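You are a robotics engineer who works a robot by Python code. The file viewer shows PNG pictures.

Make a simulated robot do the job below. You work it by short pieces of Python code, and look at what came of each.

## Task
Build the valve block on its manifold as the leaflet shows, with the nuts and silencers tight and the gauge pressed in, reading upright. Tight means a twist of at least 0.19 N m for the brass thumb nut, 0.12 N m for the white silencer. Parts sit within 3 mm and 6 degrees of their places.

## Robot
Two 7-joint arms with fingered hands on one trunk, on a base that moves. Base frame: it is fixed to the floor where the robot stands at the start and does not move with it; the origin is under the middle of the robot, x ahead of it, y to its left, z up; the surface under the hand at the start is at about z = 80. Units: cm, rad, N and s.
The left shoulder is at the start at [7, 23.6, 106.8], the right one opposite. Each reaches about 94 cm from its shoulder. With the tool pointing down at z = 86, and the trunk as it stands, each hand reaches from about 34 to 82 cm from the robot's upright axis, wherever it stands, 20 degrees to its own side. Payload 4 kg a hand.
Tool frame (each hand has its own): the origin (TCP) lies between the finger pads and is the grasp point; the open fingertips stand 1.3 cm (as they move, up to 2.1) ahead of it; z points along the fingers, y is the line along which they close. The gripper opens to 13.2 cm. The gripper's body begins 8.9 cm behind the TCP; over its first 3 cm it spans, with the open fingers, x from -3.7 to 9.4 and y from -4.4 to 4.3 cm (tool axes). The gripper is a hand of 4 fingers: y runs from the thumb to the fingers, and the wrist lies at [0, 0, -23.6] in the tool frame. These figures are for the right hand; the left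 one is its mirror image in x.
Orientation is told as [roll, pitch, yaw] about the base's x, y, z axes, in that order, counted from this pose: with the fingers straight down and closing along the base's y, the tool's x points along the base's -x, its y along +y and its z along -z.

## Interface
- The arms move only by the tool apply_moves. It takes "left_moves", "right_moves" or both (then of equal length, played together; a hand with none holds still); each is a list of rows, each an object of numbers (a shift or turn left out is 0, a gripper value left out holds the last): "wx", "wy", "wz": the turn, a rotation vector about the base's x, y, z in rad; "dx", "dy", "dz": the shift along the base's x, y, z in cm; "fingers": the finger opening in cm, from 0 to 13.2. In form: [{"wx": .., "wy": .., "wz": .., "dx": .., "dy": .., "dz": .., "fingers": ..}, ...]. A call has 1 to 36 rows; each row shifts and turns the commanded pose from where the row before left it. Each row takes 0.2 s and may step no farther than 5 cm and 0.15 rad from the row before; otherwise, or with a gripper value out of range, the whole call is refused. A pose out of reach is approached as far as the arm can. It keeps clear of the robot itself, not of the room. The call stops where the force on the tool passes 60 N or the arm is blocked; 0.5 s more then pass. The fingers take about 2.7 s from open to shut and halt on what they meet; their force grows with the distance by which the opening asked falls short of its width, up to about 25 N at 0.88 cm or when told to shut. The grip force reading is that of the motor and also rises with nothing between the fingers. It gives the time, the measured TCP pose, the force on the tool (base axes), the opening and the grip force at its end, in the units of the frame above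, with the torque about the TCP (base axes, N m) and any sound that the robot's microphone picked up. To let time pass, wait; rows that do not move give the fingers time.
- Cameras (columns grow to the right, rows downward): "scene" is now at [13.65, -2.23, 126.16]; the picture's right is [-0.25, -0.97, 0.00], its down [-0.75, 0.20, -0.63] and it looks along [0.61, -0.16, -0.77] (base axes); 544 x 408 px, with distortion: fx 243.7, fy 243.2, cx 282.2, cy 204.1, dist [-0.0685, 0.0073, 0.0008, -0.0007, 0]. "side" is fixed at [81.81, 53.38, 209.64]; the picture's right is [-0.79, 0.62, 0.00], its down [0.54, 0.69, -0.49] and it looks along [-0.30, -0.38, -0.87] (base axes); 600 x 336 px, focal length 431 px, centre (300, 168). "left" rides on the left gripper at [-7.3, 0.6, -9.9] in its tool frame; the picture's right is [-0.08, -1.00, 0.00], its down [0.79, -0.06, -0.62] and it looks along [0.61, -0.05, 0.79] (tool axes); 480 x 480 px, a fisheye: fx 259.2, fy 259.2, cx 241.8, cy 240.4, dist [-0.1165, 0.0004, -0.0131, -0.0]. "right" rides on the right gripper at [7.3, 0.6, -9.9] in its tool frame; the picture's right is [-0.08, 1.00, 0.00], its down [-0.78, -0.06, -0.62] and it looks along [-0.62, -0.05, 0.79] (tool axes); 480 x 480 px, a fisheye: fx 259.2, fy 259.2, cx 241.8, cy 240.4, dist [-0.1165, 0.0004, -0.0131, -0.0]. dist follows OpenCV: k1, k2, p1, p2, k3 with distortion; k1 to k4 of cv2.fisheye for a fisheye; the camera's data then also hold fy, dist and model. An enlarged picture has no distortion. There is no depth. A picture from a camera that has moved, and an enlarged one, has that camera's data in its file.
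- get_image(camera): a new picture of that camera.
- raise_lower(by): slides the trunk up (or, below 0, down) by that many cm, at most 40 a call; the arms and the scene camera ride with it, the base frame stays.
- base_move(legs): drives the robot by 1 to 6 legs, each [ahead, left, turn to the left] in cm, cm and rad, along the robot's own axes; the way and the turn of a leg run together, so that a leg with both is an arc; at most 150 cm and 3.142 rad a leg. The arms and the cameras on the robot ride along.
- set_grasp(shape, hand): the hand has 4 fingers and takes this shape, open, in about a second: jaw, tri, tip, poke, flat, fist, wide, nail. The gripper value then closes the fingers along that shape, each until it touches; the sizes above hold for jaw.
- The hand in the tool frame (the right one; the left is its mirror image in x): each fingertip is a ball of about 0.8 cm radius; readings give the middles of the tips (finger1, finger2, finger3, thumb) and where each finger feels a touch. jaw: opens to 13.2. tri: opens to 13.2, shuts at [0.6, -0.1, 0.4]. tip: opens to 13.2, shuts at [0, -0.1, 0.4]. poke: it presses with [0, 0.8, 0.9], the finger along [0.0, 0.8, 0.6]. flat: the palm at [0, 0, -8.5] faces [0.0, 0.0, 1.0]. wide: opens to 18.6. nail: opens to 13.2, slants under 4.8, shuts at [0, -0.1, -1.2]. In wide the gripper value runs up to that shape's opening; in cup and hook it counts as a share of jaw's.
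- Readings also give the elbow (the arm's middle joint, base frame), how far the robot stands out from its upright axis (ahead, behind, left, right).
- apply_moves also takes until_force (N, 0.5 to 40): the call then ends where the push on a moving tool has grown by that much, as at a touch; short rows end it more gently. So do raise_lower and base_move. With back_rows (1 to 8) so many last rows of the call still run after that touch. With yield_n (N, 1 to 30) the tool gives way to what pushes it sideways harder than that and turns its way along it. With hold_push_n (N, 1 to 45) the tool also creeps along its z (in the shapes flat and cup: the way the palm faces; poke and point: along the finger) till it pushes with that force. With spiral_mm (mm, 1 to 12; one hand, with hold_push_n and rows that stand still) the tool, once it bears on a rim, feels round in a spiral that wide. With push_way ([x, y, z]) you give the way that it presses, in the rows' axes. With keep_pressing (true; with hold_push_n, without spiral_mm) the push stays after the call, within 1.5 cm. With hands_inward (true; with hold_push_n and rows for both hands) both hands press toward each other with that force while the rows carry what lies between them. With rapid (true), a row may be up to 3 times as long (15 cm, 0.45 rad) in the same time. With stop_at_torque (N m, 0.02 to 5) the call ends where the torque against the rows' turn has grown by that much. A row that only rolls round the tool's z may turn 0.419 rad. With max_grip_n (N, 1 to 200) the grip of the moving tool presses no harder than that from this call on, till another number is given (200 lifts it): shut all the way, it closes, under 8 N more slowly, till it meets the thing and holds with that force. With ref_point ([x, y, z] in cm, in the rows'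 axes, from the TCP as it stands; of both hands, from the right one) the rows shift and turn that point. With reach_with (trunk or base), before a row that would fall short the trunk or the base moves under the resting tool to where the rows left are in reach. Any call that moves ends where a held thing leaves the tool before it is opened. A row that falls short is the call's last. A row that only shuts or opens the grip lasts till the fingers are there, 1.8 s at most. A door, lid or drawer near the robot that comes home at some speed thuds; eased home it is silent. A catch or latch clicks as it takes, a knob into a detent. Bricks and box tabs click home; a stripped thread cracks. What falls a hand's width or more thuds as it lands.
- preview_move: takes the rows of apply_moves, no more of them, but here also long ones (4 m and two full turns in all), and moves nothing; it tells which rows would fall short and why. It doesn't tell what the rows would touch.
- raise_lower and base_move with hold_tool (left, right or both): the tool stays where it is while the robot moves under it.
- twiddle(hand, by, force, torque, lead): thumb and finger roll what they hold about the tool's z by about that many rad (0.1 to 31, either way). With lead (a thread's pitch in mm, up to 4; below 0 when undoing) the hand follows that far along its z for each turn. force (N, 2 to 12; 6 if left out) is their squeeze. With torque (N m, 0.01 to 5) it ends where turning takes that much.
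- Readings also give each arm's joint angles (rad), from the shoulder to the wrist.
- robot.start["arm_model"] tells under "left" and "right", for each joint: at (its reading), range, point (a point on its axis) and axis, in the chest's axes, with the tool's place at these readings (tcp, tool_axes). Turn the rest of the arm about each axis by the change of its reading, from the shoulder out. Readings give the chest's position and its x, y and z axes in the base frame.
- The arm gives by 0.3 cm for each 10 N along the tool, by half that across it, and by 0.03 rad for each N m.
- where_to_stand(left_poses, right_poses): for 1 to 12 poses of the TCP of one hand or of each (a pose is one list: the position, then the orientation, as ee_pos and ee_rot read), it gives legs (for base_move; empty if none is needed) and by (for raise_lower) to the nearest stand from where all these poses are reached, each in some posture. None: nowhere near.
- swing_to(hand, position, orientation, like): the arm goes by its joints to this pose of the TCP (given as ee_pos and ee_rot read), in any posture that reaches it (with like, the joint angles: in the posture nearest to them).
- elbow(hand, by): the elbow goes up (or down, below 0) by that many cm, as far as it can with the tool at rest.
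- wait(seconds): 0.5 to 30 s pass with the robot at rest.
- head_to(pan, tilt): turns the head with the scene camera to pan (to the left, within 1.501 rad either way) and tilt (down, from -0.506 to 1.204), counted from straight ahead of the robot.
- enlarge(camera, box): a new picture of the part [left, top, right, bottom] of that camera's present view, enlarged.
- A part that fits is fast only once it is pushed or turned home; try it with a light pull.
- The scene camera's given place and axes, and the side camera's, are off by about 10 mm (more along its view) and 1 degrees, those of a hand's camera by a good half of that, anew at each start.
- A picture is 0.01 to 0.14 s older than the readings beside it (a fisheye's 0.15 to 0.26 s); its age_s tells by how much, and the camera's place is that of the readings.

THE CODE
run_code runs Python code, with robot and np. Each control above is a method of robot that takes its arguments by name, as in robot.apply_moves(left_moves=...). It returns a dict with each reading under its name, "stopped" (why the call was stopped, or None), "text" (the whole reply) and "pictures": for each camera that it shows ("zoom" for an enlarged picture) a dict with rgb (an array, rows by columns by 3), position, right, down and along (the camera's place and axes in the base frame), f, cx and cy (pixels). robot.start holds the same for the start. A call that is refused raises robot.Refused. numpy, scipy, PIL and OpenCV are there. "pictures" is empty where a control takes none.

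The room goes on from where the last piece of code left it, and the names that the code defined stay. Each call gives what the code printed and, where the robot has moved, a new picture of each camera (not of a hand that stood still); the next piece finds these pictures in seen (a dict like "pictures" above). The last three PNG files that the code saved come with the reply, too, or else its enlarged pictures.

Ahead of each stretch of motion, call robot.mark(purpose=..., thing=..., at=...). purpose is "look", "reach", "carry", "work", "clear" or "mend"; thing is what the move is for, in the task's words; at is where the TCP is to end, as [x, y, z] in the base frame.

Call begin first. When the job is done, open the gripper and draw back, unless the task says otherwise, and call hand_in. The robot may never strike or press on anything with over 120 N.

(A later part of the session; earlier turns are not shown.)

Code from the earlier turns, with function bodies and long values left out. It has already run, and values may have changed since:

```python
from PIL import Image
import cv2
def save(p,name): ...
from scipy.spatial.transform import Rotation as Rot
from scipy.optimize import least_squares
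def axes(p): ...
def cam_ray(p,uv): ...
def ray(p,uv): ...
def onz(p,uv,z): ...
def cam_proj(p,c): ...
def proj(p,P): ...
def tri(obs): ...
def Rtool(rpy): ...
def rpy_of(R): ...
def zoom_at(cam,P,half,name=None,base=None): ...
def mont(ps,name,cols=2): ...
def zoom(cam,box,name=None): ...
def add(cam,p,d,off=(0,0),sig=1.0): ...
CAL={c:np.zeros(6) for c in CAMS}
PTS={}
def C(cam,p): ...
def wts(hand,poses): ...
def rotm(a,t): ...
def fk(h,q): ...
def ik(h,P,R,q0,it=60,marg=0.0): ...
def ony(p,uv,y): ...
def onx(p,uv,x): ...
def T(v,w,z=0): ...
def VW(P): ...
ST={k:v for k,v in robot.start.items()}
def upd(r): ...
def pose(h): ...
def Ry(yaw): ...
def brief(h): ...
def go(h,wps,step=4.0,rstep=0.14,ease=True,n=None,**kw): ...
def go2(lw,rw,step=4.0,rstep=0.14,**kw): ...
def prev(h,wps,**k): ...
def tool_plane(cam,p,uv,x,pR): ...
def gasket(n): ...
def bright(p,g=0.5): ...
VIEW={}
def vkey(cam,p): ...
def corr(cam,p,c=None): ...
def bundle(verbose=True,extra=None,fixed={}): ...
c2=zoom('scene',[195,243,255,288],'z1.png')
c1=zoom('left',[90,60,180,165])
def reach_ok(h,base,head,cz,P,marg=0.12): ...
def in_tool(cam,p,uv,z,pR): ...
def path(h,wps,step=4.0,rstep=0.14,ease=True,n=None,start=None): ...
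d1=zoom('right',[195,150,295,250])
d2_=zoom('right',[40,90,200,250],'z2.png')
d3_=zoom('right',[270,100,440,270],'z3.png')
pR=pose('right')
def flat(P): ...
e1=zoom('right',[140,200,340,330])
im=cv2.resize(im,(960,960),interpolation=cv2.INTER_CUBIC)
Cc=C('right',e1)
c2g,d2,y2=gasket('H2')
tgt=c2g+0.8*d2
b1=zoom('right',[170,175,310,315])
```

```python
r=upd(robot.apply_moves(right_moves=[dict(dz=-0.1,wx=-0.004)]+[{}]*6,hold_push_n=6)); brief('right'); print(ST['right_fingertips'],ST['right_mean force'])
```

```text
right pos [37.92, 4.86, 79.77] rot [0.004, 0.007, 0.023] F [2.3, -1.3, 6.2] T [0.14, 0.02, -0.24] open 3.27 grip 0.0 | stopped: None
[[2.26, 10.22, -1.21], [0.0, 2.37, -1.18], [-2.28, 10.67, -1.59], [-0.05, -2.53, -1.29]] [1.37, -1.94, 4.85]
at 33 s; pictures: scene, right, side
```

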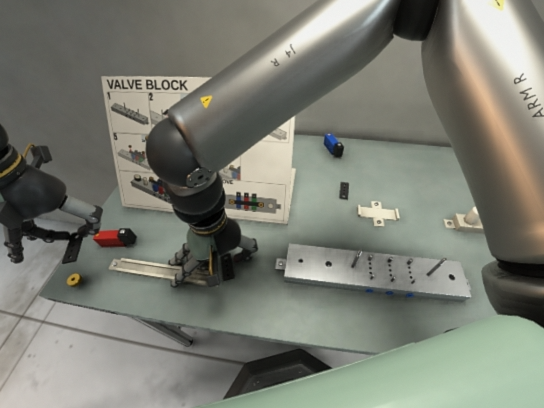

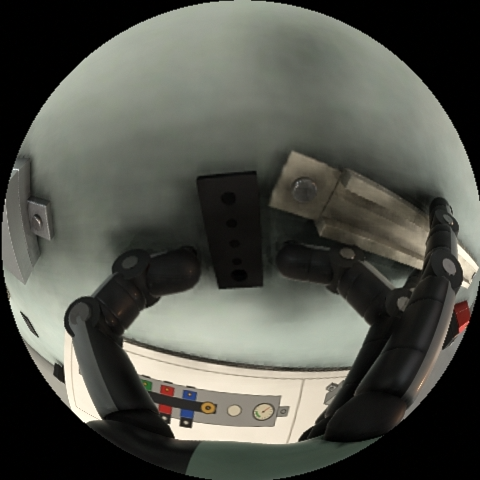

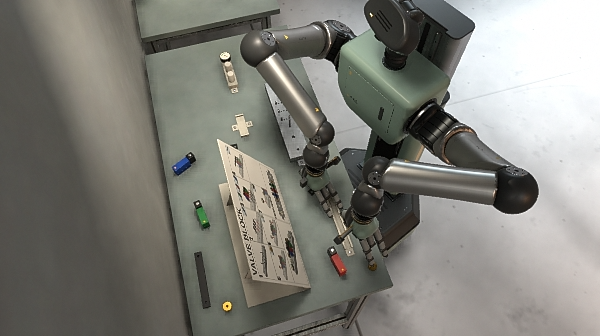

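```python
r=upd(robot.apply_moves(right_moves=[dict(fingers=0),{},{}],hold_push_n=5,max_grip_n=5)); brief('right'); print(ST['right_fingertips'])
b1=zoom('right',[170,165,310,305])
if 1.2<ST['right_opening']<2.3:
    robot.mark(purpose='carry',thing='gasket',at=[37.9,4.9,85])
    r=upd(robot.apply_moves(right_moves=[dict(dz=0.5)]+[dict(dz=0.8)]*6)); brief('right'); print(ST['right_fingertips'])
b2=zoom('right',[170,165,310,305])
mont([bright(b1,0.6),bright(b2,0.6)],'z1.png')
```

```text
right pos [37.91, 5.04, 79.86] rot [0.008, 0.002, 0.024] F [2.0, -0.4, 6.2] T [0.37, 0.0, -0.23] open 1.7 grip 4.5 | stopped: None
[[2.26, 10.22, -1.21], [-0.08, 1.47, -0.94], [-2.27, 10.37, -1.2], [-0.07, -1.94, -1.17]]
right pos [37.88, 4.99, 84.89] rot [-0.001, -0.001, 0.031] F [-0.1, -0.1, -0.1] T [-0.01, 0.02, 0.0] open 1.41 grip 2.5 | stopped: None
[[2.25, 9.23, -0.41], [0.0, 1.45, -1.02], [-2.4, 9.07, -0.44], [0.02, -1.9, -1.23]]
at 36 s; pictures: scene, right, side, z1.png
```

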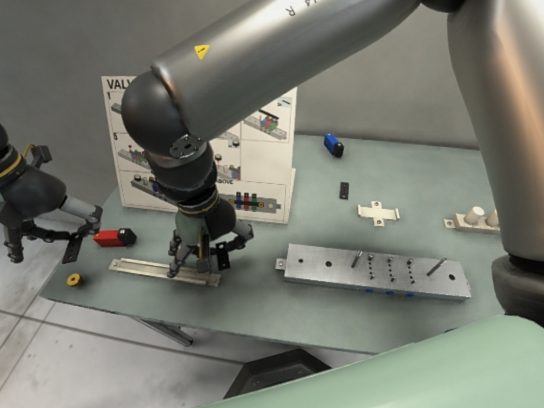

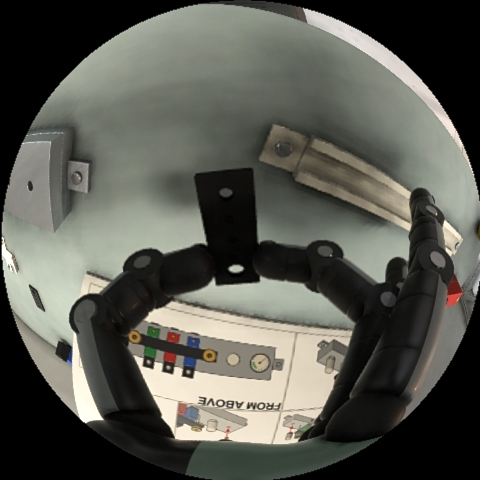

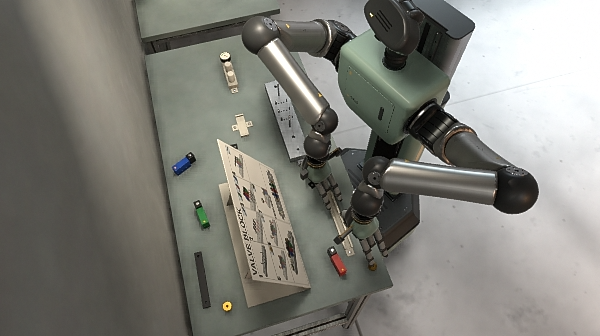

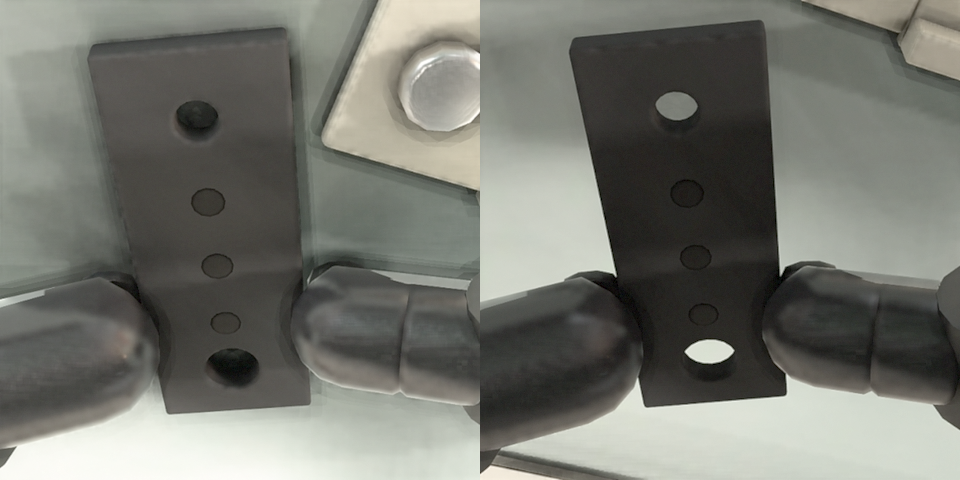

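```python
robot.mark(purpose='carry',thing='gasket',at=[27.8,-25.9,84])
r=upd(robot.raise_lower(by=16)); brief('left'); brief('right')
r=upd(robot.base_move(legs=[[-7.0,-6.4,-0.373]])); print(r['text'])
```

```text
left pos [41.9, 28.11, 108.59] rot [0.001, 0.005, -0.002] F [0.3, -0.8, -0.9] T [0.01, -0.03, -0.02] open 1.48 grip 5.0 | stopped: None
right pos [37.95, 4.89, 100.71] rot [-0.001, -0.001, 0.031] F [0.3, 0.0, 0.6] T [0.0, -0.04, -0.02] open 1.41 grip 2.6 | stopped: None
t: 40.4
left_ee_pos: [41.32, 5.36, 108.78]
left_ee_rot: [0.002, 0.006, -0.38]
left_wrist_force: [0.2, 0.5, -0.5]
left_ft_torque: [-0.01, 0.0, 0.02]
left_opening: 1.48
left_gripper_force: 5.2
left_shape: nail
left_fingertips: [[-2.27, 8.55, 0.06], [-0.03, 1.41, -1.04], [2.25, 9.17, -0.3], [0.0, -1.84, -1.26]]
left_touch: [-, [0.03, 0.87, -0.34], -, [-0.04, -1.35, -0.46]]
left_joint angles: [2.641, 0.85, -2.327, 2.19, -1.314, 0.595, -1.99]
left_elbow: [28.85, 32.01, 143.15]
right_ee_pos: [29.17, -14.56, 100.83]
right_ee_rot: [0.0, 0.0, -0.349]
right_wrist_force: [0.7, -0.1, 0.1]
right_ft_torque: [-0.01, -0.02, 0.0]
right_opening: 1.41
right_gripper_force: 3.0
right_shape: nail
right_fingertips: [[2.3, 9.1, -0.33], [0.0, 1.45, -1.02], [-2.24, 9.02, -0.27], [0.02, -1.9, -1.23]]
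right_touch: [-, [-0.02, 0.94, -0.44], -, [0.13, -1.25, -0.42]]
right_joint angles: [2.227, 0.051, -1.897, 2.009, -1.026, 0.469, 1.953]
right_elbow: [16.47, -39.11, 142.87]
trunk travel left (down, up): [-70.7, 23.3]
robot x, y, heading: [-7.69, -5.04, -0.378]
stands out: [52.0, 28.8, 56.3, 30.2]
chest position: [-7.49, -5.04, 122.7]
chest axes: [[0.9297, -0.3684, -0.0029], [0.3684, 0.9297, -0.0011], [0.0031, -0.0001, 1.0]]
head pan, tilt: [-0.258, 0.881]
at 40 s; pictures: scene, right, left, side
```

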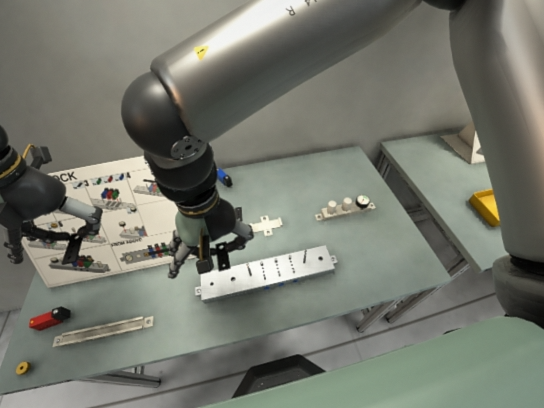

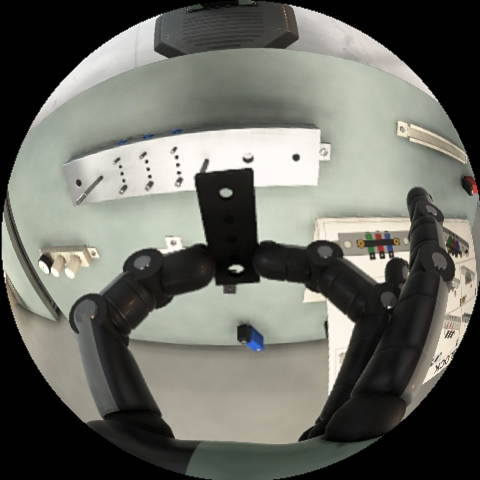

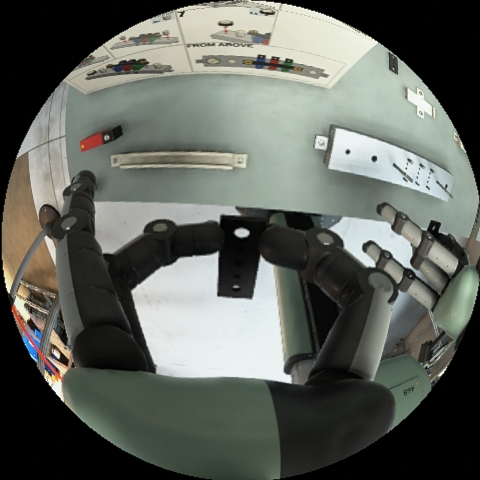

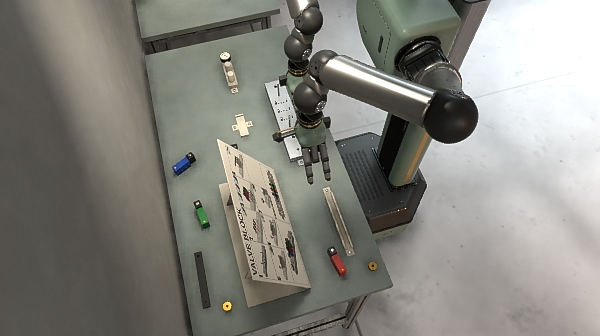

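```python
def zoom_pts(cam,Ps,margin=8,minbox=None,base=None):
    b=base if base is not None else robot.get_image(camera=cam)['pictures'][cam]
    uv=proj(C(cam,b),np.array(Ps)); H,W=b['rgb'].shape[:2]
    lo=uv.min(0)-margin; hi=uv.max(0)+margin; c=(lo+hi)/2; h=np.maximum((hi-lo)/2,np.array([W,H])/12 if minbox is None else minbox)
    box=[max(0,c[0]-h[0]),max(0,c[1]-h[1]),min(W,c[0]+h[0]),min(H,c[1]+h[1])]
    return zoom(cam,box)
def blob(p,uv,rad,search=None,dark=True):
    g=np.asarray(p['rgb']).astype(np.float32).mean(2); H,W=g.shape
    s=int((search or rad*1.0)+rad*1.4+3); x0,y0=int(uv[0])-s,int(uv[1])-s
    if x0<0 or y0<0 or x0+2*s>=W or y0+2*s>=H: return None
    w=g[y0:y0+2*s+1,x0:x0+2*s+1]
    if not dark: w=255-w
    th=(np.percentile(w,2)+np.percentile(w,75))/2
    n,lab,stt,cen=cv2.connectedComponentsWithStats((w<th).astype(np.uint8))
    best=None
    for i in range(1,n):
        a=stt[i,4]; x,y,ww,hh=stt[i,:4]
        if x==0 or y==0 or x+ww>=w.shape[1] or y+hh>=w.shape[0]: continue
        if not(0.3*np.pi*rad**2<a<2.2*np.pi*rad**2): continue
        d=np.hypot(*(cen[i]+[x0,y0]-uv))
        if best is None or d<best[0]: best=(d,cen[i]+[x0,y0]+0.5)
    return None if best is None else best[1]
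PORTS=['p%d%s'%(i,k) for i in (1,2,3) for k in 'fmn']
def find_ports(cam,p,shift=np.zeros(3),names=PORTS):
    Cc=C(cam,p); out={}
    for n in names:
        P=PTS[n]+shift; uv=proj(Cc,P); c=(P-Cc['position'])@axes(Cc); rad=0.19*Cc['f']/c[2]
        b=blob(p,uv,rad)
        if b is not None: out[n]=b
    return out
def overlay(cam,p,Ps,extra=(),scale=2,g=0.75):
    im=cv2.resize(np.ascontiguousarray(bright(p,g)),None,fx=scale,fy=scale,interpolation=cv2.INTER_CUBIC); Cc=C(cam,p)
    for P in Ps:
        u=proj(Cc,P)*scale; cv2.drawMarker(im,(int(u[0]),int(u[1])),(0,255,0),cv2.MARKER_CROSS,10,1)
    for u in extra:
        u=np.array(u)*scale; cv2.drawMarker(im,(int(u[0]),int(u[1])),(255,0,0),cv2.MARKER_TILTED_CROSS,8,1)
    return im
ims=[];FP={}
for cam in ('right','left','scene'):
    p=zoom_pts(cam,[PTS[n] for n in PORTS+['sL','sR']],base=seen[cam]); f=find_ports(cam,p); FP[cam]=(p,f)
    print(cam,[ (n,onz(C(cam,p),f[n],PTS[n][2])-PTS[n]) for n in f])
    Image.fromarray(overlay(cam,p,[PTS[n] for n in PORTS+['sL','sR']],f.values())).save('z_%s.png'%cam)
```

```text
right [('p1f', array([0.161, 0.076, 0.   ])), ('p1m', array([0.205, 0.06 , 0.   ])), ('p1n', array([0.178, 0.066, 0.   ])), ('p2f', array([0.17 , 0.076, 0.   ])), ('p2m', array([0.184, 0.075, 0.   ])), ('p2n', array([0.183, 0.069, 0.   ])), ('p3f', array([0.188, 0.058, 0.   ])), ('p3m', array([0.2  , 0.072, 0.   ])), ('p3n', array([0.195, 0.087, 0.   ]))]
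left [('p1f', array([-0.078, -0.106,  0.   ])), ('p1m', array([-0.053, -0.103,  0.   ])), ('p2f', array([-0.074, -0.122,  0.   ])), ('p2m', array([-0.085, -0.102,  0.   ])), ('p2n', array([-0.062, -0.087,  0.   ])), ('p3f', array([-0.117, -0.157,  0.   ])), ('p3m', array([-0.071, -0.098,  0.   ])), ('p3n', array([-0.053, -0.082,  0.   ]))]
scene [('p1f', array([-0.085,  0.02 ,  0.   ])), ('p1m', array([-0.059,  0.001,  0.   ])), ('p1n', array([-0.071,  0.02 ,  0.   ])), ('p2f', array([-0.082,  0.017,  0.   ])), ('p2m', array([-0.081,  0.018,  0.   ])), ('p2n', array([-0.078,  0.02 ,  0.   ])), ('p3f', array([-0.075, -0.006,  0.   ])), ('p3m', array([-0.06 ,  0.013,  0.   ])), ('p3n', array([-0.074,  0.04 ,  0.   ]))]
at 40 s; pictures: z_right.png, z_left.png, z_scene.png
```

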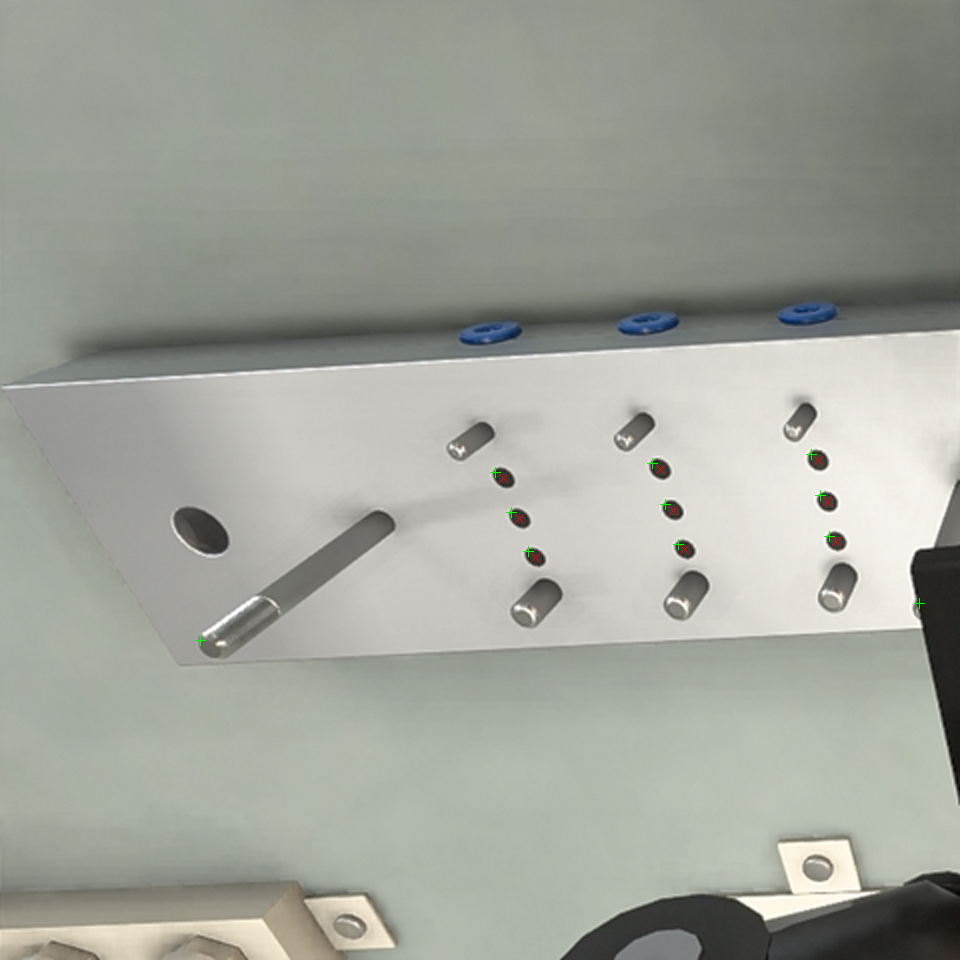

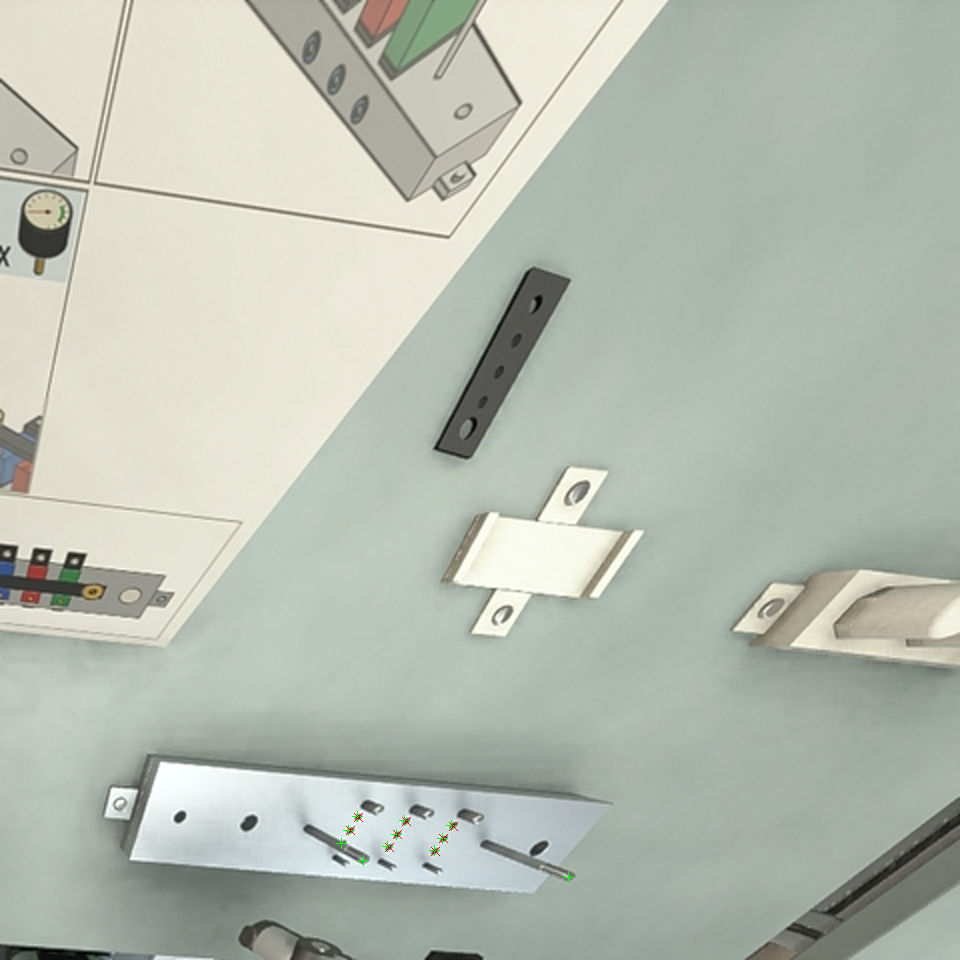

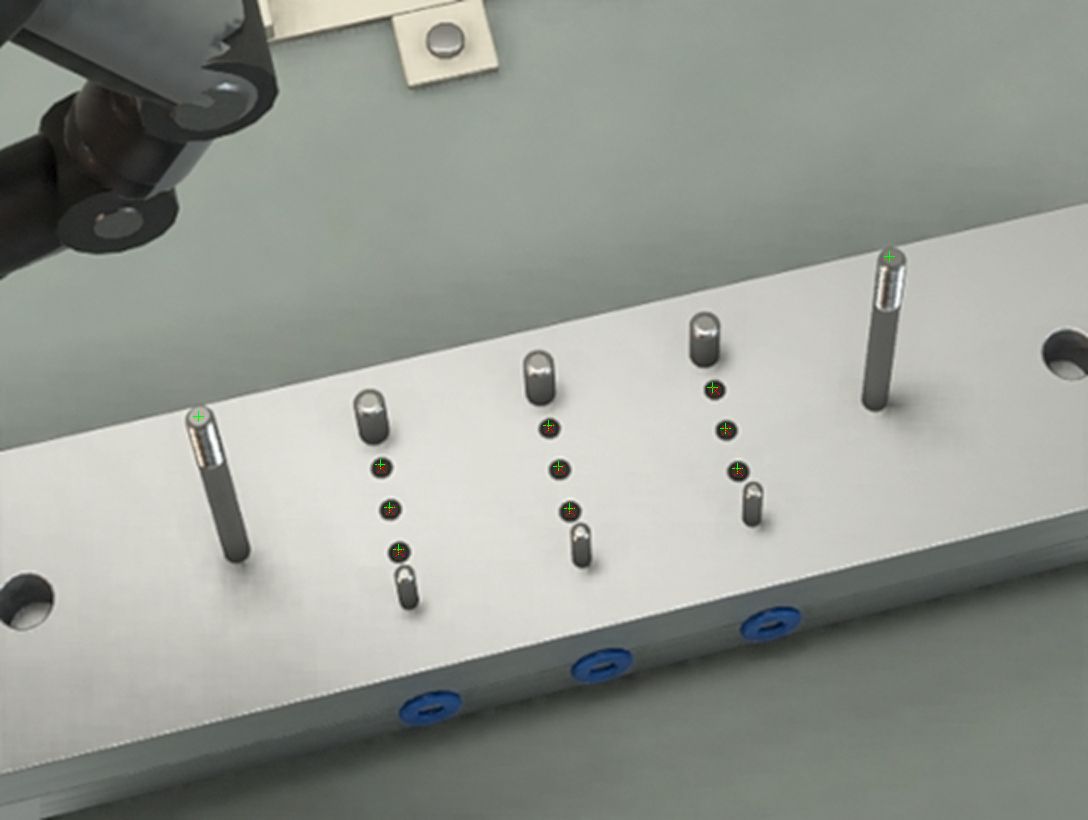

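```python
def addh(cam,p,d,k=2,sig=1.0): add(cam,p,{n:np.array(v)/k for n,v in d.items()},sig=sig)
for cam in FP: add(cam,FP[cam][0],FP[cam][1],sig=0.7)
addh('scene',FP['scene'][0],dict(B1=(370,399),B2=(539,360),B3=(704,321),S1=(405,572),S2=(580,530),S3=(753,489),sL=(199,416),sR=(891,257),crN=(446,39)))
addh('right',FP['right'][0],dict(B3=(525,615),B2=(679,607),B1=(833,599),S3=(455,451),S2=(624,441),S1=(793,433),sR=(212,646),hR=(201,531),crN=(818,867),rkS=(348,926),cNR=(2,387),cFR=(179,665)))
addh('left',FP['left'][0],dict(B1=(377,808),B2=(427,813),B3=(478,818),sL=(365,859),sR=(571,876),hG=(180,817),hL=(249,823),hR=(539,848),mS=(120,804),G1b=(467,428),G1s=(535,303),crF=(577,493),crN=(503,615),rkS=(770,608)))
s=bundle(extra=flat)
for k in VIEW: print(k[0],VIEW[k])
a=PTS['hG']-PTS['hR']; a[2]=0; uM=a/np.linalg.norm(a); vM=np.array([uM[1],-uM[0],0]); YM=np.arctan2(vM[1],vM[0]); 
OM=np.mean([PTS[n] for n in PORTS],0)-0.1*vM
def MW(P): return np.array([(P-OM)@vM,(P-OM)@uM,(P-OM)[2]])
print(OM,YM)
for n in PORTS+['B1','B2','B3','S1','S2','S3','sL','sR','hG','hL','hR','cFL','cNL','cNR','cFR']: print(n,MW(PTS[n]))
gR=zoom('right',[170,160,310,300]); gL=zoom('left',[190,200,300,310])
Image.fromarray(bright(gR,0.5)).resize((960,960),Image.BICUBIC).save('z1.png')
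Image.fromarray(bright(gL,0.5)).resize((960,960),Image.BICUBIC).save('z2.png')
```

```text
rms 0.4508124196821067
scene [-0.292 -0.093 -0.563 -0.004 -0.025 -0.007]
side [-0.378 -0.487  1.473  0.005  0.003  0.008]
left [ 0.091  0.336 -0.508  0.008  0.005 -0.008]
right [ 0.444 -0.713  0.648  0.006 -0.007 -0.   ]
left [-0.057  0.002 -0.064  0.001 -0.001 -0.001]
left [ 0.037 -0.001 -0.002  0.001 -0.     0.002]
left [-0.019 -0.005 -0.006 -0.     0.    -0.001]
right [ 0.016  0.042 -0.01  -0.001  0.    -0.   ]
scene [-0.002 -0.006 -0.001 -0.001 -0.    -0.   ]
side [-0. -0.  0.  0.  0.  0.]
left [ 0.044  0.014  0.048 -0.001  0.002  0.   ]
right [ 0.03  -0.026  0.056  0.     0.001  0.   ]
scene [ 0.005  0.002 -0.012 -0.     0.    -0.   ]
left [-0.004 -0.004  0.013  0.    -0.    -0.001]
right [-0.04  -0.023 -0.034  0.001 -0.001 -0.   ]
scene [-0.004  0.004  0.011  0.001 -0.001 -0.   ]
[ 27.098 -25.57   82.922] -0.3730666065367142
p1f [ 1.101  3.79  -0.001]
p1m [0.094 3.792 0.001]
p1n [-0.896  3.795 -0.001]
p2f [ 1.103 -0.001 -0.001]
p2m [ 0.103  0.    -0.001]
p2n [-0.897  0.    -0.   ]
p3f [ 1.093 -3.788  0.002]
p3m [ 0.094 -3.792  0.002]
p3n [-0.895 -3.796 -0.001]
B1 [2.108 3.761 1.23 ]
B2 [ 2.085 -0.028  1.276]
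B3 [ 2.032 -3.784  1.428]
S1 [-1.942  3.777  1.366]
S2 [-1.983  0.01   1.431]
S3 [-2.011 -3.774  1.506]
sL [0.001 7.19  6.513]
sR [-0.006 -7.147  6.549]
hG [ 0.004 17.14   0.001]
hL [-0.012 11.745  0.002]
hR [  0.004 -11.788  -0.001]
cFL [ 3.531 19.904 -0.006]
cNL [-3.516 19.912 -0.002]
cNR [ -3.54  -14.442  -0.   ]
cFR [  3.513 -14.421  -0.002]
at 40 s; pictures: z1.png, z2.png
```

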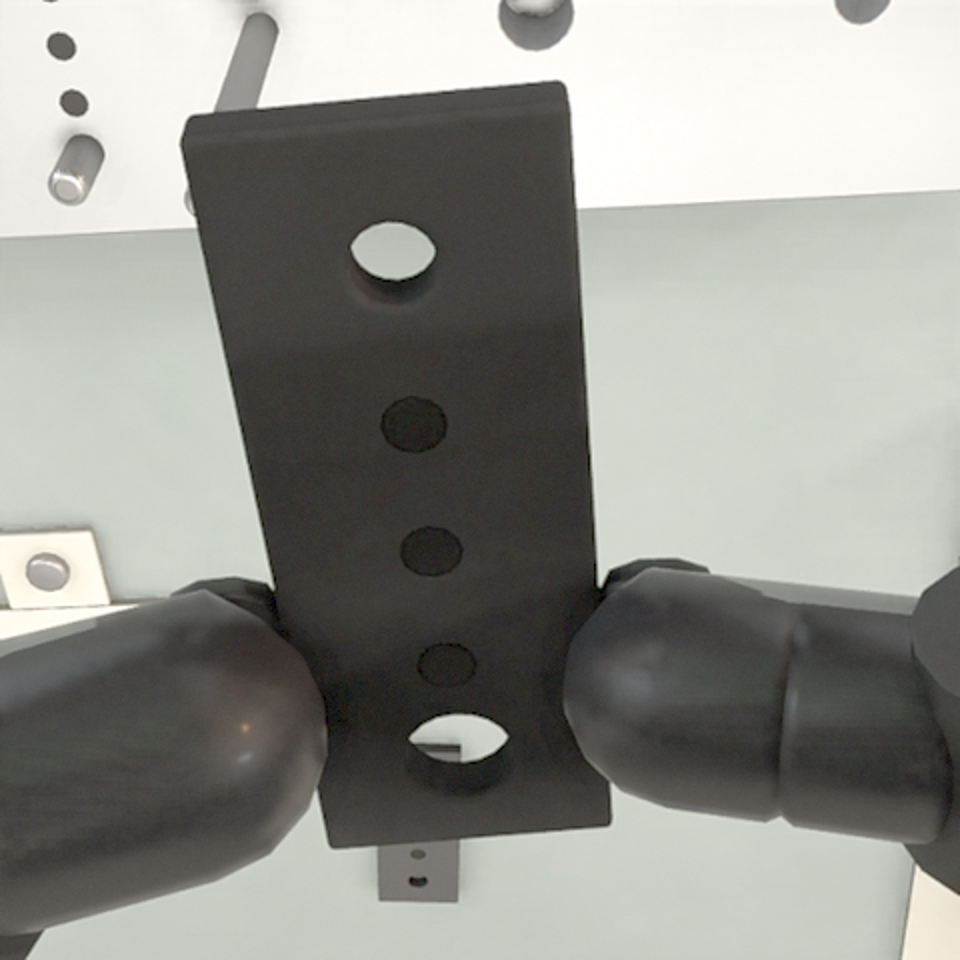

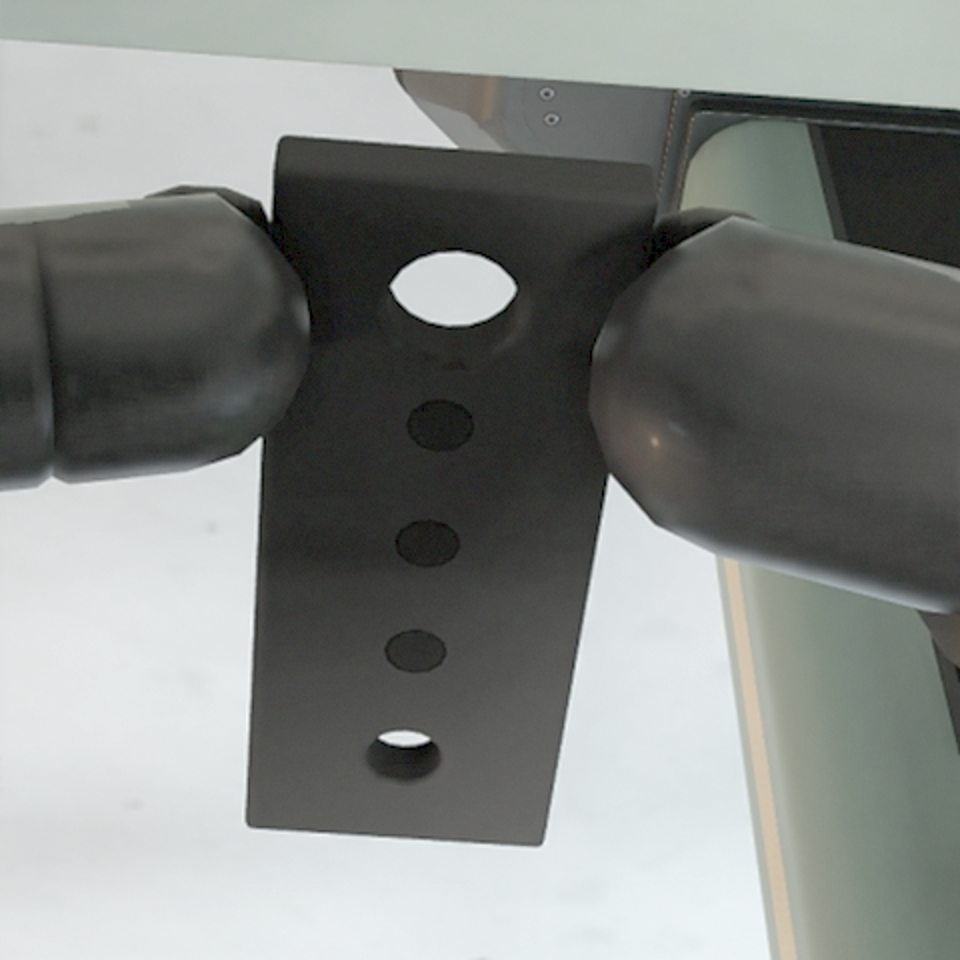

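```python
def fit_obj(views,R0_,t0,rs=0.2,ts=2.0):
    """views: list of (corrected picture, model points, pixels). returns R,t in base frame"""
    def res(x):
        R=Rot.from_rotvec(x[:3]).as_matrix()@R0_; r=[]
        for Cc,M,uv in views: r.append((proj(Cc,np.array(M,float)@R.T+t0+x[3:])-np.array(uv,float)).ravel())
        return np.concatenate(r+[x[:3]/rs,x[3:]/ts])
    s=least_squares(res,np.zeros(6),loss='soft_l1',f_scale=1.5)
    return Rot.from_rotvec(s.x[:3]).as_matrix()@R0_,t0+s.x[3:],np.sqrt((res(s.x)[:-6]**2).mean())
def Rz(a): return Rot.from_euler('z',a).as_matrix()
def nomC(cam,p): # calibrated, without the per-view term
    A=axes(p); c=CAL[cam]; q=dict(p); q['position']=np.array(p['position'])+A@c[:3]
    q['right'],q['down'],q['along']=(A@Rot.from_rotvec(c[3:]).as_matrix()).T; return q
HELD={}
def held_fit(h,p,M,uv,Rg,tg,**k):
    R,t,e=fit_obj([(nomC(h,p),M,uv)],Rg,tg,**k); pp,RR=pose(h)
    HELD[h]=(RR.T@R,RR.T@(t-pp)); print(h,'rms',round(e,2),'in tool',HELD[h][1],'rpy base',Rot.from_matrix(R).as_euler('xyz'),'tool rpy',ST[h+'_ee_rot'])
    return R,t
GM=[(-2,0,-.15),(-.9,0,0),(.1,0,0),(1.1,0,0),(2,0,-.15)]
held_fit('right',gR,GM+[(2.9,-1.1,0),(2.9,1.1,0),(-2.9,-1.1,-.3),(-2.9,1.1,-.3)],np.array([(393,251),(413.5,423.5),(431.5,551),(446.5,664),(458.5,738),(329,848),(611,826),(187,116),(567,80)])/2,Rz(YM),pose('right')[0])
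held_fit('left',gL,GM+[(-2.9,1.1,0),(-2.9,-1.1,0),(2.9,1.1,-.3),(2.9,-1.1,-.3)],np.array([(404,738),(415,651),(427.5,543),(440.5,425),(453,289),(246,826),(543,846),(280,135),(657,164)])/2,Rz(YM),pose('left')[0])
def M(v,w,z=0): return OM+v*vM+w*uM+np.array([0,0,z])
def tool_for(h,Robj,tobj):
    Rh,th=HELD[h]; R=Robj@Rh.T; return tobj-R@th,R
P,R=tool_for('right',Rz(YM),M(0,0,2.6)); print(P,rpy_of(R))
P,R=tool_for('left',Rz(YM),M(0,3.8,2.6)); print(P,rpy_of(R))
```

```text
right rms 0.71 in tool [ 0.848  0.014 -0.321] rpy base [-0.033 -0.01  -0.347] tool rpy [0.0, 0.0, -0.349]
left rms 0.91 in tool [ 2.106 -0.003 -0.349] rpy base [-0.009 -0.004 -0.382] tool rpy [0.002, 0.006, -0.38]
[ 27.883 -25.883  85.192] [ 0.033  0.01  -0.375]
[ 30.445 -22.786  85.151] [ 0.011  0.01  -0.371]
at 40 s; pictures: none, as the robot has not moved
```

```python
pR=pose('right')
for n,uv,x in [('t dip',(118,222),1.1),('t pip',(224,101),1.2),('t pip outer',(275,90),1.0)]:
    print(n,tool_plane('scene',FP['scene'][0],np.array(uv)/2,x,pR))
for n,uv,x in [('t dip',(144,263),1.1),('t pip',(85,311),1.2),('t pip outer',(70,310),1.0),('f dip',(325,252),1.0),('f pip',(389,299),1.0),('sp dip',(430,210),3.3),('sp pip',(438,259),3.3)]:
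    print(n,tool_plane('right',seen['right'],np.array(uv),x,pR))
h1=zoom('scene',[155,185,275,285],'z1.png')
```

```text
t dip [ 1.1   -3.721 -1.95 ]
t pip [ 1.2   -5.723 -4.818]
t pip outer [ 1.    -6.498 -4.474]
t dip [ 1.1   -3.521 -1.932]
t pip [ 1.2   -5.424 -4.7  ]
t pip outer [ 1.    -6.577 -4.647]
f dip [ 1.     3.617 -1.748]
f pip [ 1.     5.473 -4.471]
sp dip [ 3.3    7.967 -2.472]
sp pip [ 3.3    6.359 -5.138]
at 40 s; pictures: z1.png
```

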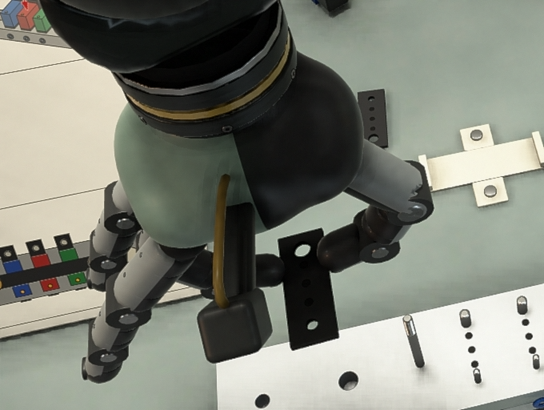

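```python
P,R=tool_for('right',Rz(YM),M(0,0,2.7))
R=Rtool([0.02,0.005,rpy_of(R)[2]])
robot.mark(purpose='carry',thing='gasket',at=list(P-[0,0,1.8]))
wps=[(P+[0.2,0.8,8.5],R,None),(P+[0,0,6],None,None)]
prev('right',wps+[(P-[0,0,2.5],None,None)])
r=go('right',wps)
r=go('right',[(P,R,None)],step=1.5,until_force=4)
print(ST['right_fingertips'],ST['right_joint angles'])
q1=zoom('right',[140,110,330,300])
mp=[M(v,w,0) for w in (-3.8,0,3.8) for v in (-.9,.1,1.1)]+[M(v,w,1.5) for w in (-3.8,0,3.8) for v in (-2,2)]
Image.fromarray(overlay('right',q1,mp,g=0.6)).save('z1.png')
q2=zoom_pts('scene',mp); Image.fromarray(overlay('scene',q2,mp,g=0.7)).save('z2.png')
```

```text
every row is in reach
right fingertips at the last pose, as now bent (base frame): [[29.0, -16.5, 83.3], [28.4, -24.6, 83.9], [33.3, -18.3, 83.3], [27.2, -27.6, 84.0]]
right pos [27.83, -25.91, 91.27] rot [0.015, 0.005, -0.372] F [0.7, 0.1, -0.4] T [-0.01, 0.02, -0.01] open 1.41 grip 2.6 | stopped: None
right pos [27.87, -25.74, 85.48] rot [0.022, 0.005, -0.375] F [0.7, -0.2, 0.4] T [0.02, -0.03, -0.01] open 1.41 grip 2.8 | stopped: None
[[2.3, 9.1, -0.33], [0.0, 1.45, -1.02], [-2.24, 9.02, -0.27], [0.02, -1.9, -1.23]] [1.955, 0.246, -2.225, 2.082, -0.892, 0.073, 1.735]
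at 45 s; pictures: scene, right, side, z1.png, z2.png
```

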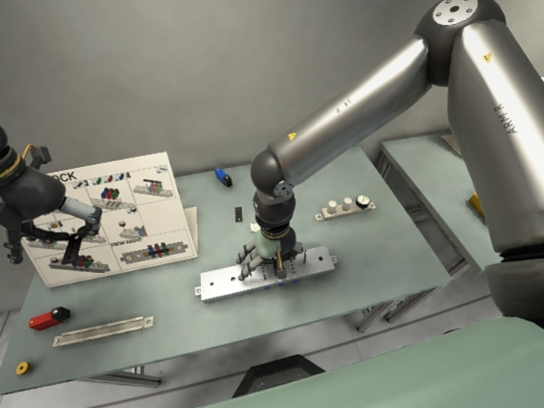

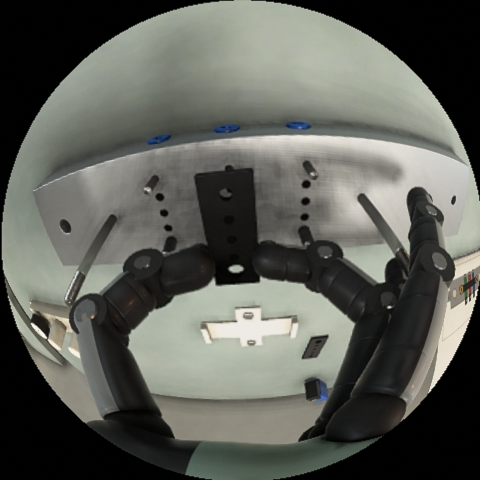

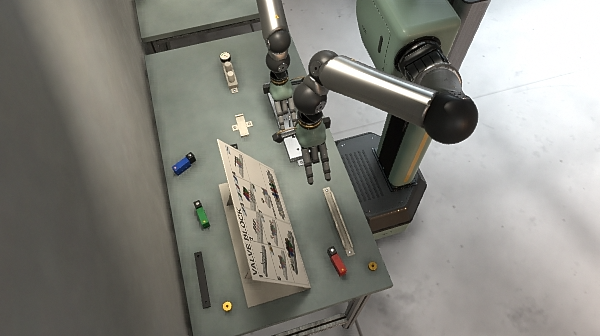

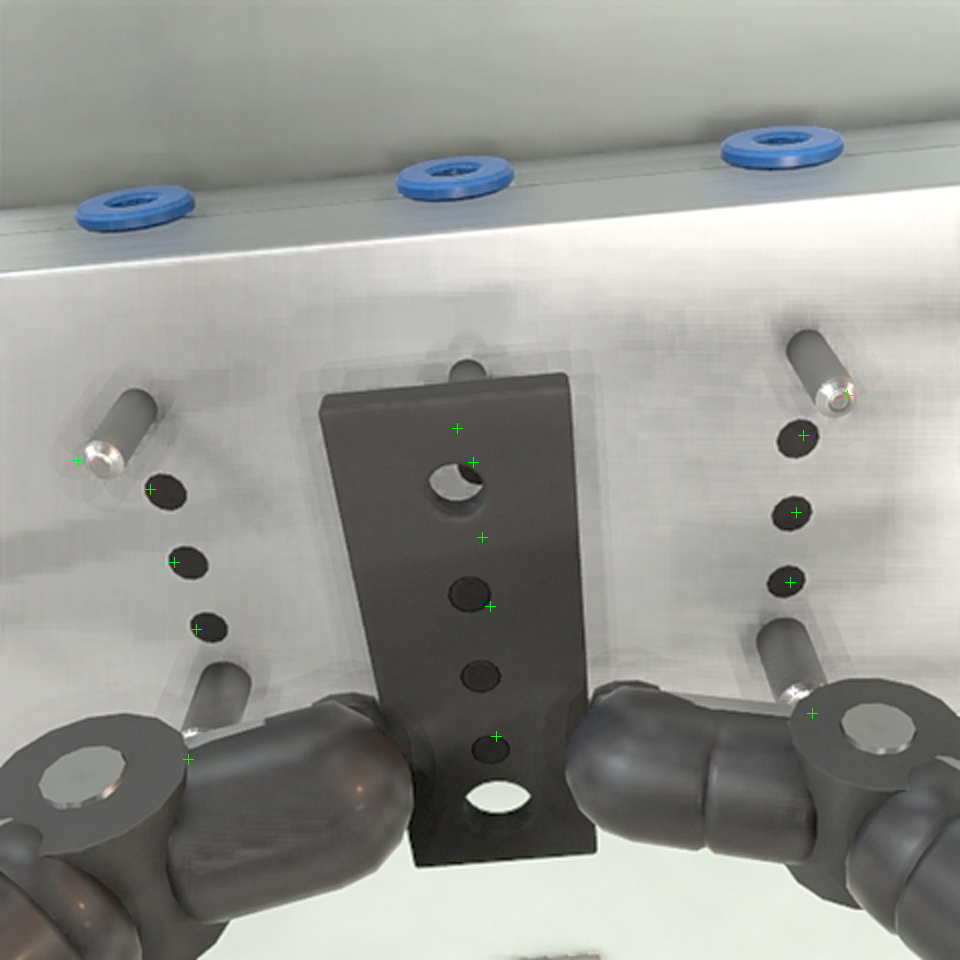

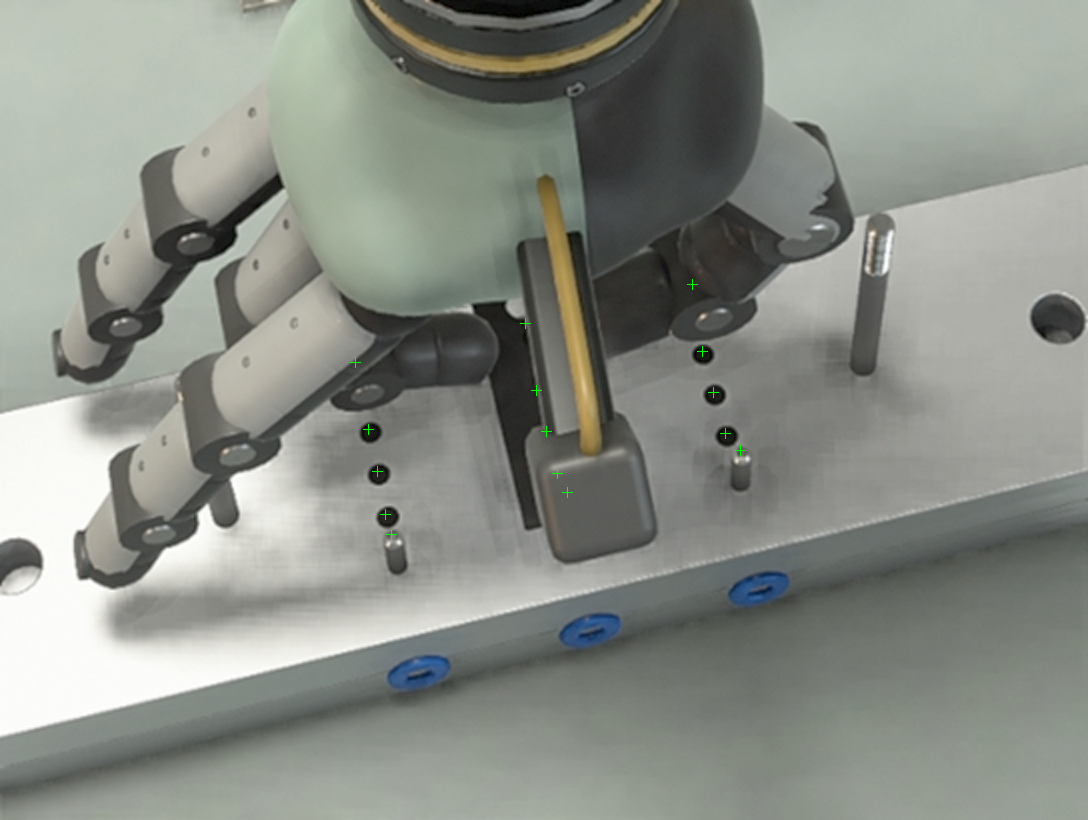

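```python
RM=Rz(YM)
def rel(h,p,Mpts,uvs,rs=0.004):
    R,t,e=fit_obj([(nomC(h,p),Mpts,uvs)],RM,OM,rs=rs); print('manifold seen: rms',round(e,2),'shift',(t-OM)@RM,'rot',Rot.from_matrix(R@RM.T).as_rotvec()@RM); return R,t
def held_rel(h,Rm,tm,pts):
    pp,RR=pose(h); Rh,th=HELD[h]
    return [((pp+RR@(Rh@np.array(x,float)+th))-tm)@Rm for x in pts]
Mp=[(-.9,-3.8,0),(.1,-3.8,0),(1.1,-3.8,0),(-.9,3.8,0),(.1,3.8,0),(1.1,3.8,0),(-2,-3.8,1.5),(-2,3.8,1.5)]
uv=np.array([(166,492),(188,563),(209,627),(798,438),(791.5,513),(786,581),(100,464),(839,401)])/2
for rs in (0.004,0.05):
    Rm,tm=rel('right',q1,Mp,uv,rs)
    print(held_rel('right',Rm,tm,[(-2,0,-.3),(2,0,-.3)]))
held_fit('right',q1,GM+[(2.9,-1.1,0),(2.9,1.1,0),(-2.9,-1.1,-.3),(-2.9,1.1,-.3)],np.array([(456,482),(469.5,594),(480.5,676),(490.5,749),(498,797),(415,866),(596,853),(323,395),(567,372)])/2,Rz(YM),pose('right')[0])
print(held_rel('right',Rm,tm,[(-2,0,-.3),(2,0,-.3)]))
print(q1['position'],q1['f'],seen['right']['position'],pose('right')[0]+pose('right')[1]@[7.3,0.6,-9.9])
for n,u,z in [('S1',(394,541),1.5),('S3',(741,457),1.5),('p1m',(379,474),0),('p3m',(714,395),0)]: print(n,MW(onz(C('scene',q2),np.array(u)/2,OM[2]+z)))
for u in [(527,528),(474,304)]: print(MW(onz(C('scene',q2),np.array(u)/2,OM[2]+2.9)))
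```

```text
manifold seen: rms 0.17 shift [ 0.21   0.033 -0.354] rot [-0.001  0.     0.001]
[array([-2.275,  0.095,  2.927]), array([1.725, 0.091, 2.949])]
manifold seen: rms 0.16 shift [ 0.21   0.034 -0.355] rot [-0.002  0.001  0.001]
[array([-2.278,  0.089,  2.927]), array([1.722, 0.086, 2.951])]
right rms 0.58 in tool [ 0.619 -0.127  0.034] rpy base [-0.004 -0.006 -0.371] tool rpy [0.022, 0.005, -0.375]
[array([-2.05 , -0.046,  2.567]), array([ 1.95 , -0.041,  2.594])]
[ 21.47 -23.    95.12] 528.7 [ 21.47 -23.    95.12] [ 21.263 -22.729  95.427]
S1 [-2.152  3.767  1.5  ]
S3 [-2.138 -3.763  1.5  ]
p1m [0.038 3.771 0.   ]
p3m [ 0.031 -3.786  0.   ]
[-3.131  1.09   2.9  ]
[2.031 1.081 2.9  ]
at 45 s; pictures: none, as the robot has not moved
```

```python
def mrow(v=0,w=0,z=0,yaw=0,**k):
    d=v*vM+w*uM; return dict(dx=float(d[0]),dy=float(d[1]),dz=float(z),wz=float(yaw),**k)
def mv(h,rows,**k):
    r=upd(robot.apply_moves(**{h+'_moves':rows},**k)); brief(h); return r
r=mv('right',[mrow(0.05,0.045,-0.4),mrow(z=-0.4),mrow(z=-0.3),mrow(z=-0.2),mrow(z=-0.2)],until_force=2.5)
q1=zoom('right',[140,110,330,300]); Image.fromarray(overlay('right',q1,[],g=0.6)).save('z1.png')
print(q1['position'],pose('right')[0]+pose('right')[1]@[7.3,0.6,-9.9])
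```

```text
right pos [27.95, -25.8, 84.32] rot [0.022, 0.005, -0.375] F [0.9, -1.1, -0.5] T [-0.03, 0.0, 0.01] open 1.44 grip 2.6 | stopped: stopped in row 5 (right hand): the force on the tool changed by as much as was asked; the commanded pose now lies on the row's line, as far along as the tool got
[ 21.5  -22.89  94.16] [ 21.343 -22.789  94.267]
at 46 s; pictures: scene, right, side, z1.png
```

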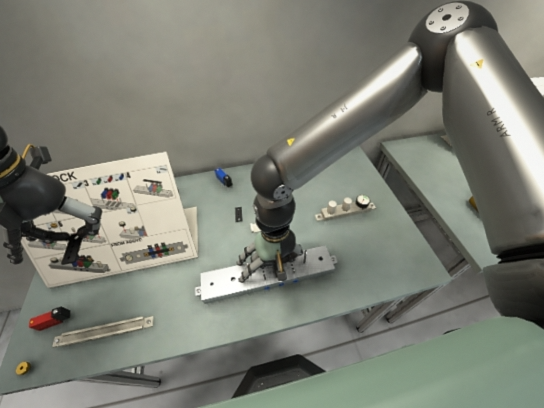

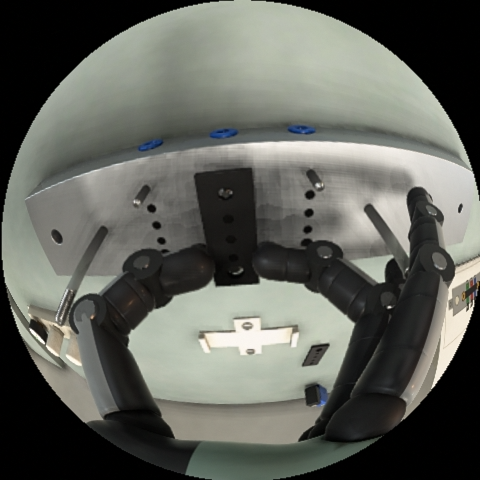

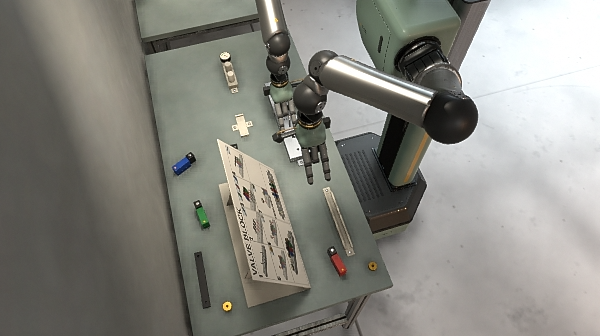

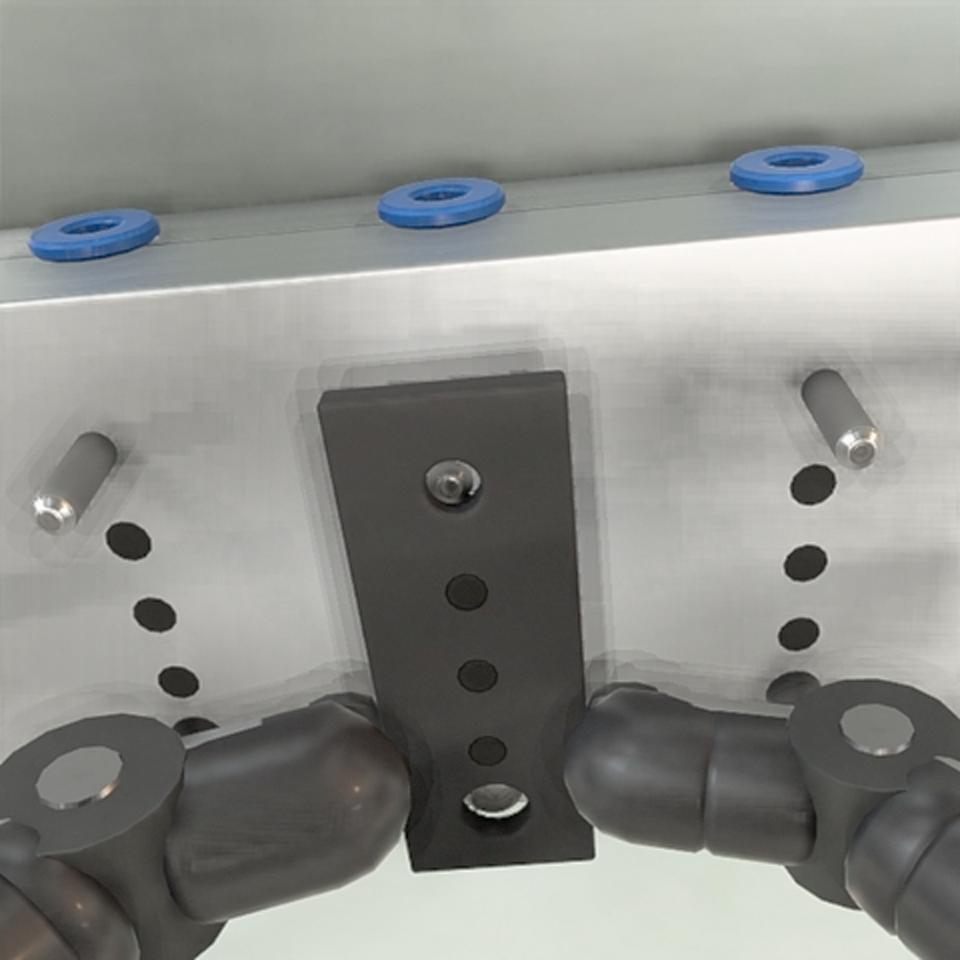

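```python
r=mv('right',[mrow(z=-0.3),mrow(z=-0.3),mrow(z=-0.3)],until_force=4)
print(ST['right_fingertips'],ST.get('right_touch'))
q1=zoom('right',[140,110,330,300]); Image.fromarray(overlay('right',q1,[],g=0.6)).save('z1.png')
print(q1['position'],pose('right')[0]+pose('right')[1]@[7.3,0.6,-9.9])
```

```text
right pos [27.98, -25.79, 83.41] rot [0.022, 0.005, -0.375] F [1.2, -0.6, 1.7] T [0.0, 0.04, -0.03] open 1.45 grip 2.9 | stopped: None
[[2.3, 9.1, -0.33], [0.06, 1.34, -1.12], [-2.24, 9.02, -0.27], [0.02, -1.9, -1.23]] [None, [-0.05, 0.85, -0.42], None, [-0.04, -1.35, -0.43]]
[ 21.39 -22.91  93.33] [ 21.373 -22.779  93.357]
at 47 s; pictures: scene, right, side, z1.png
```

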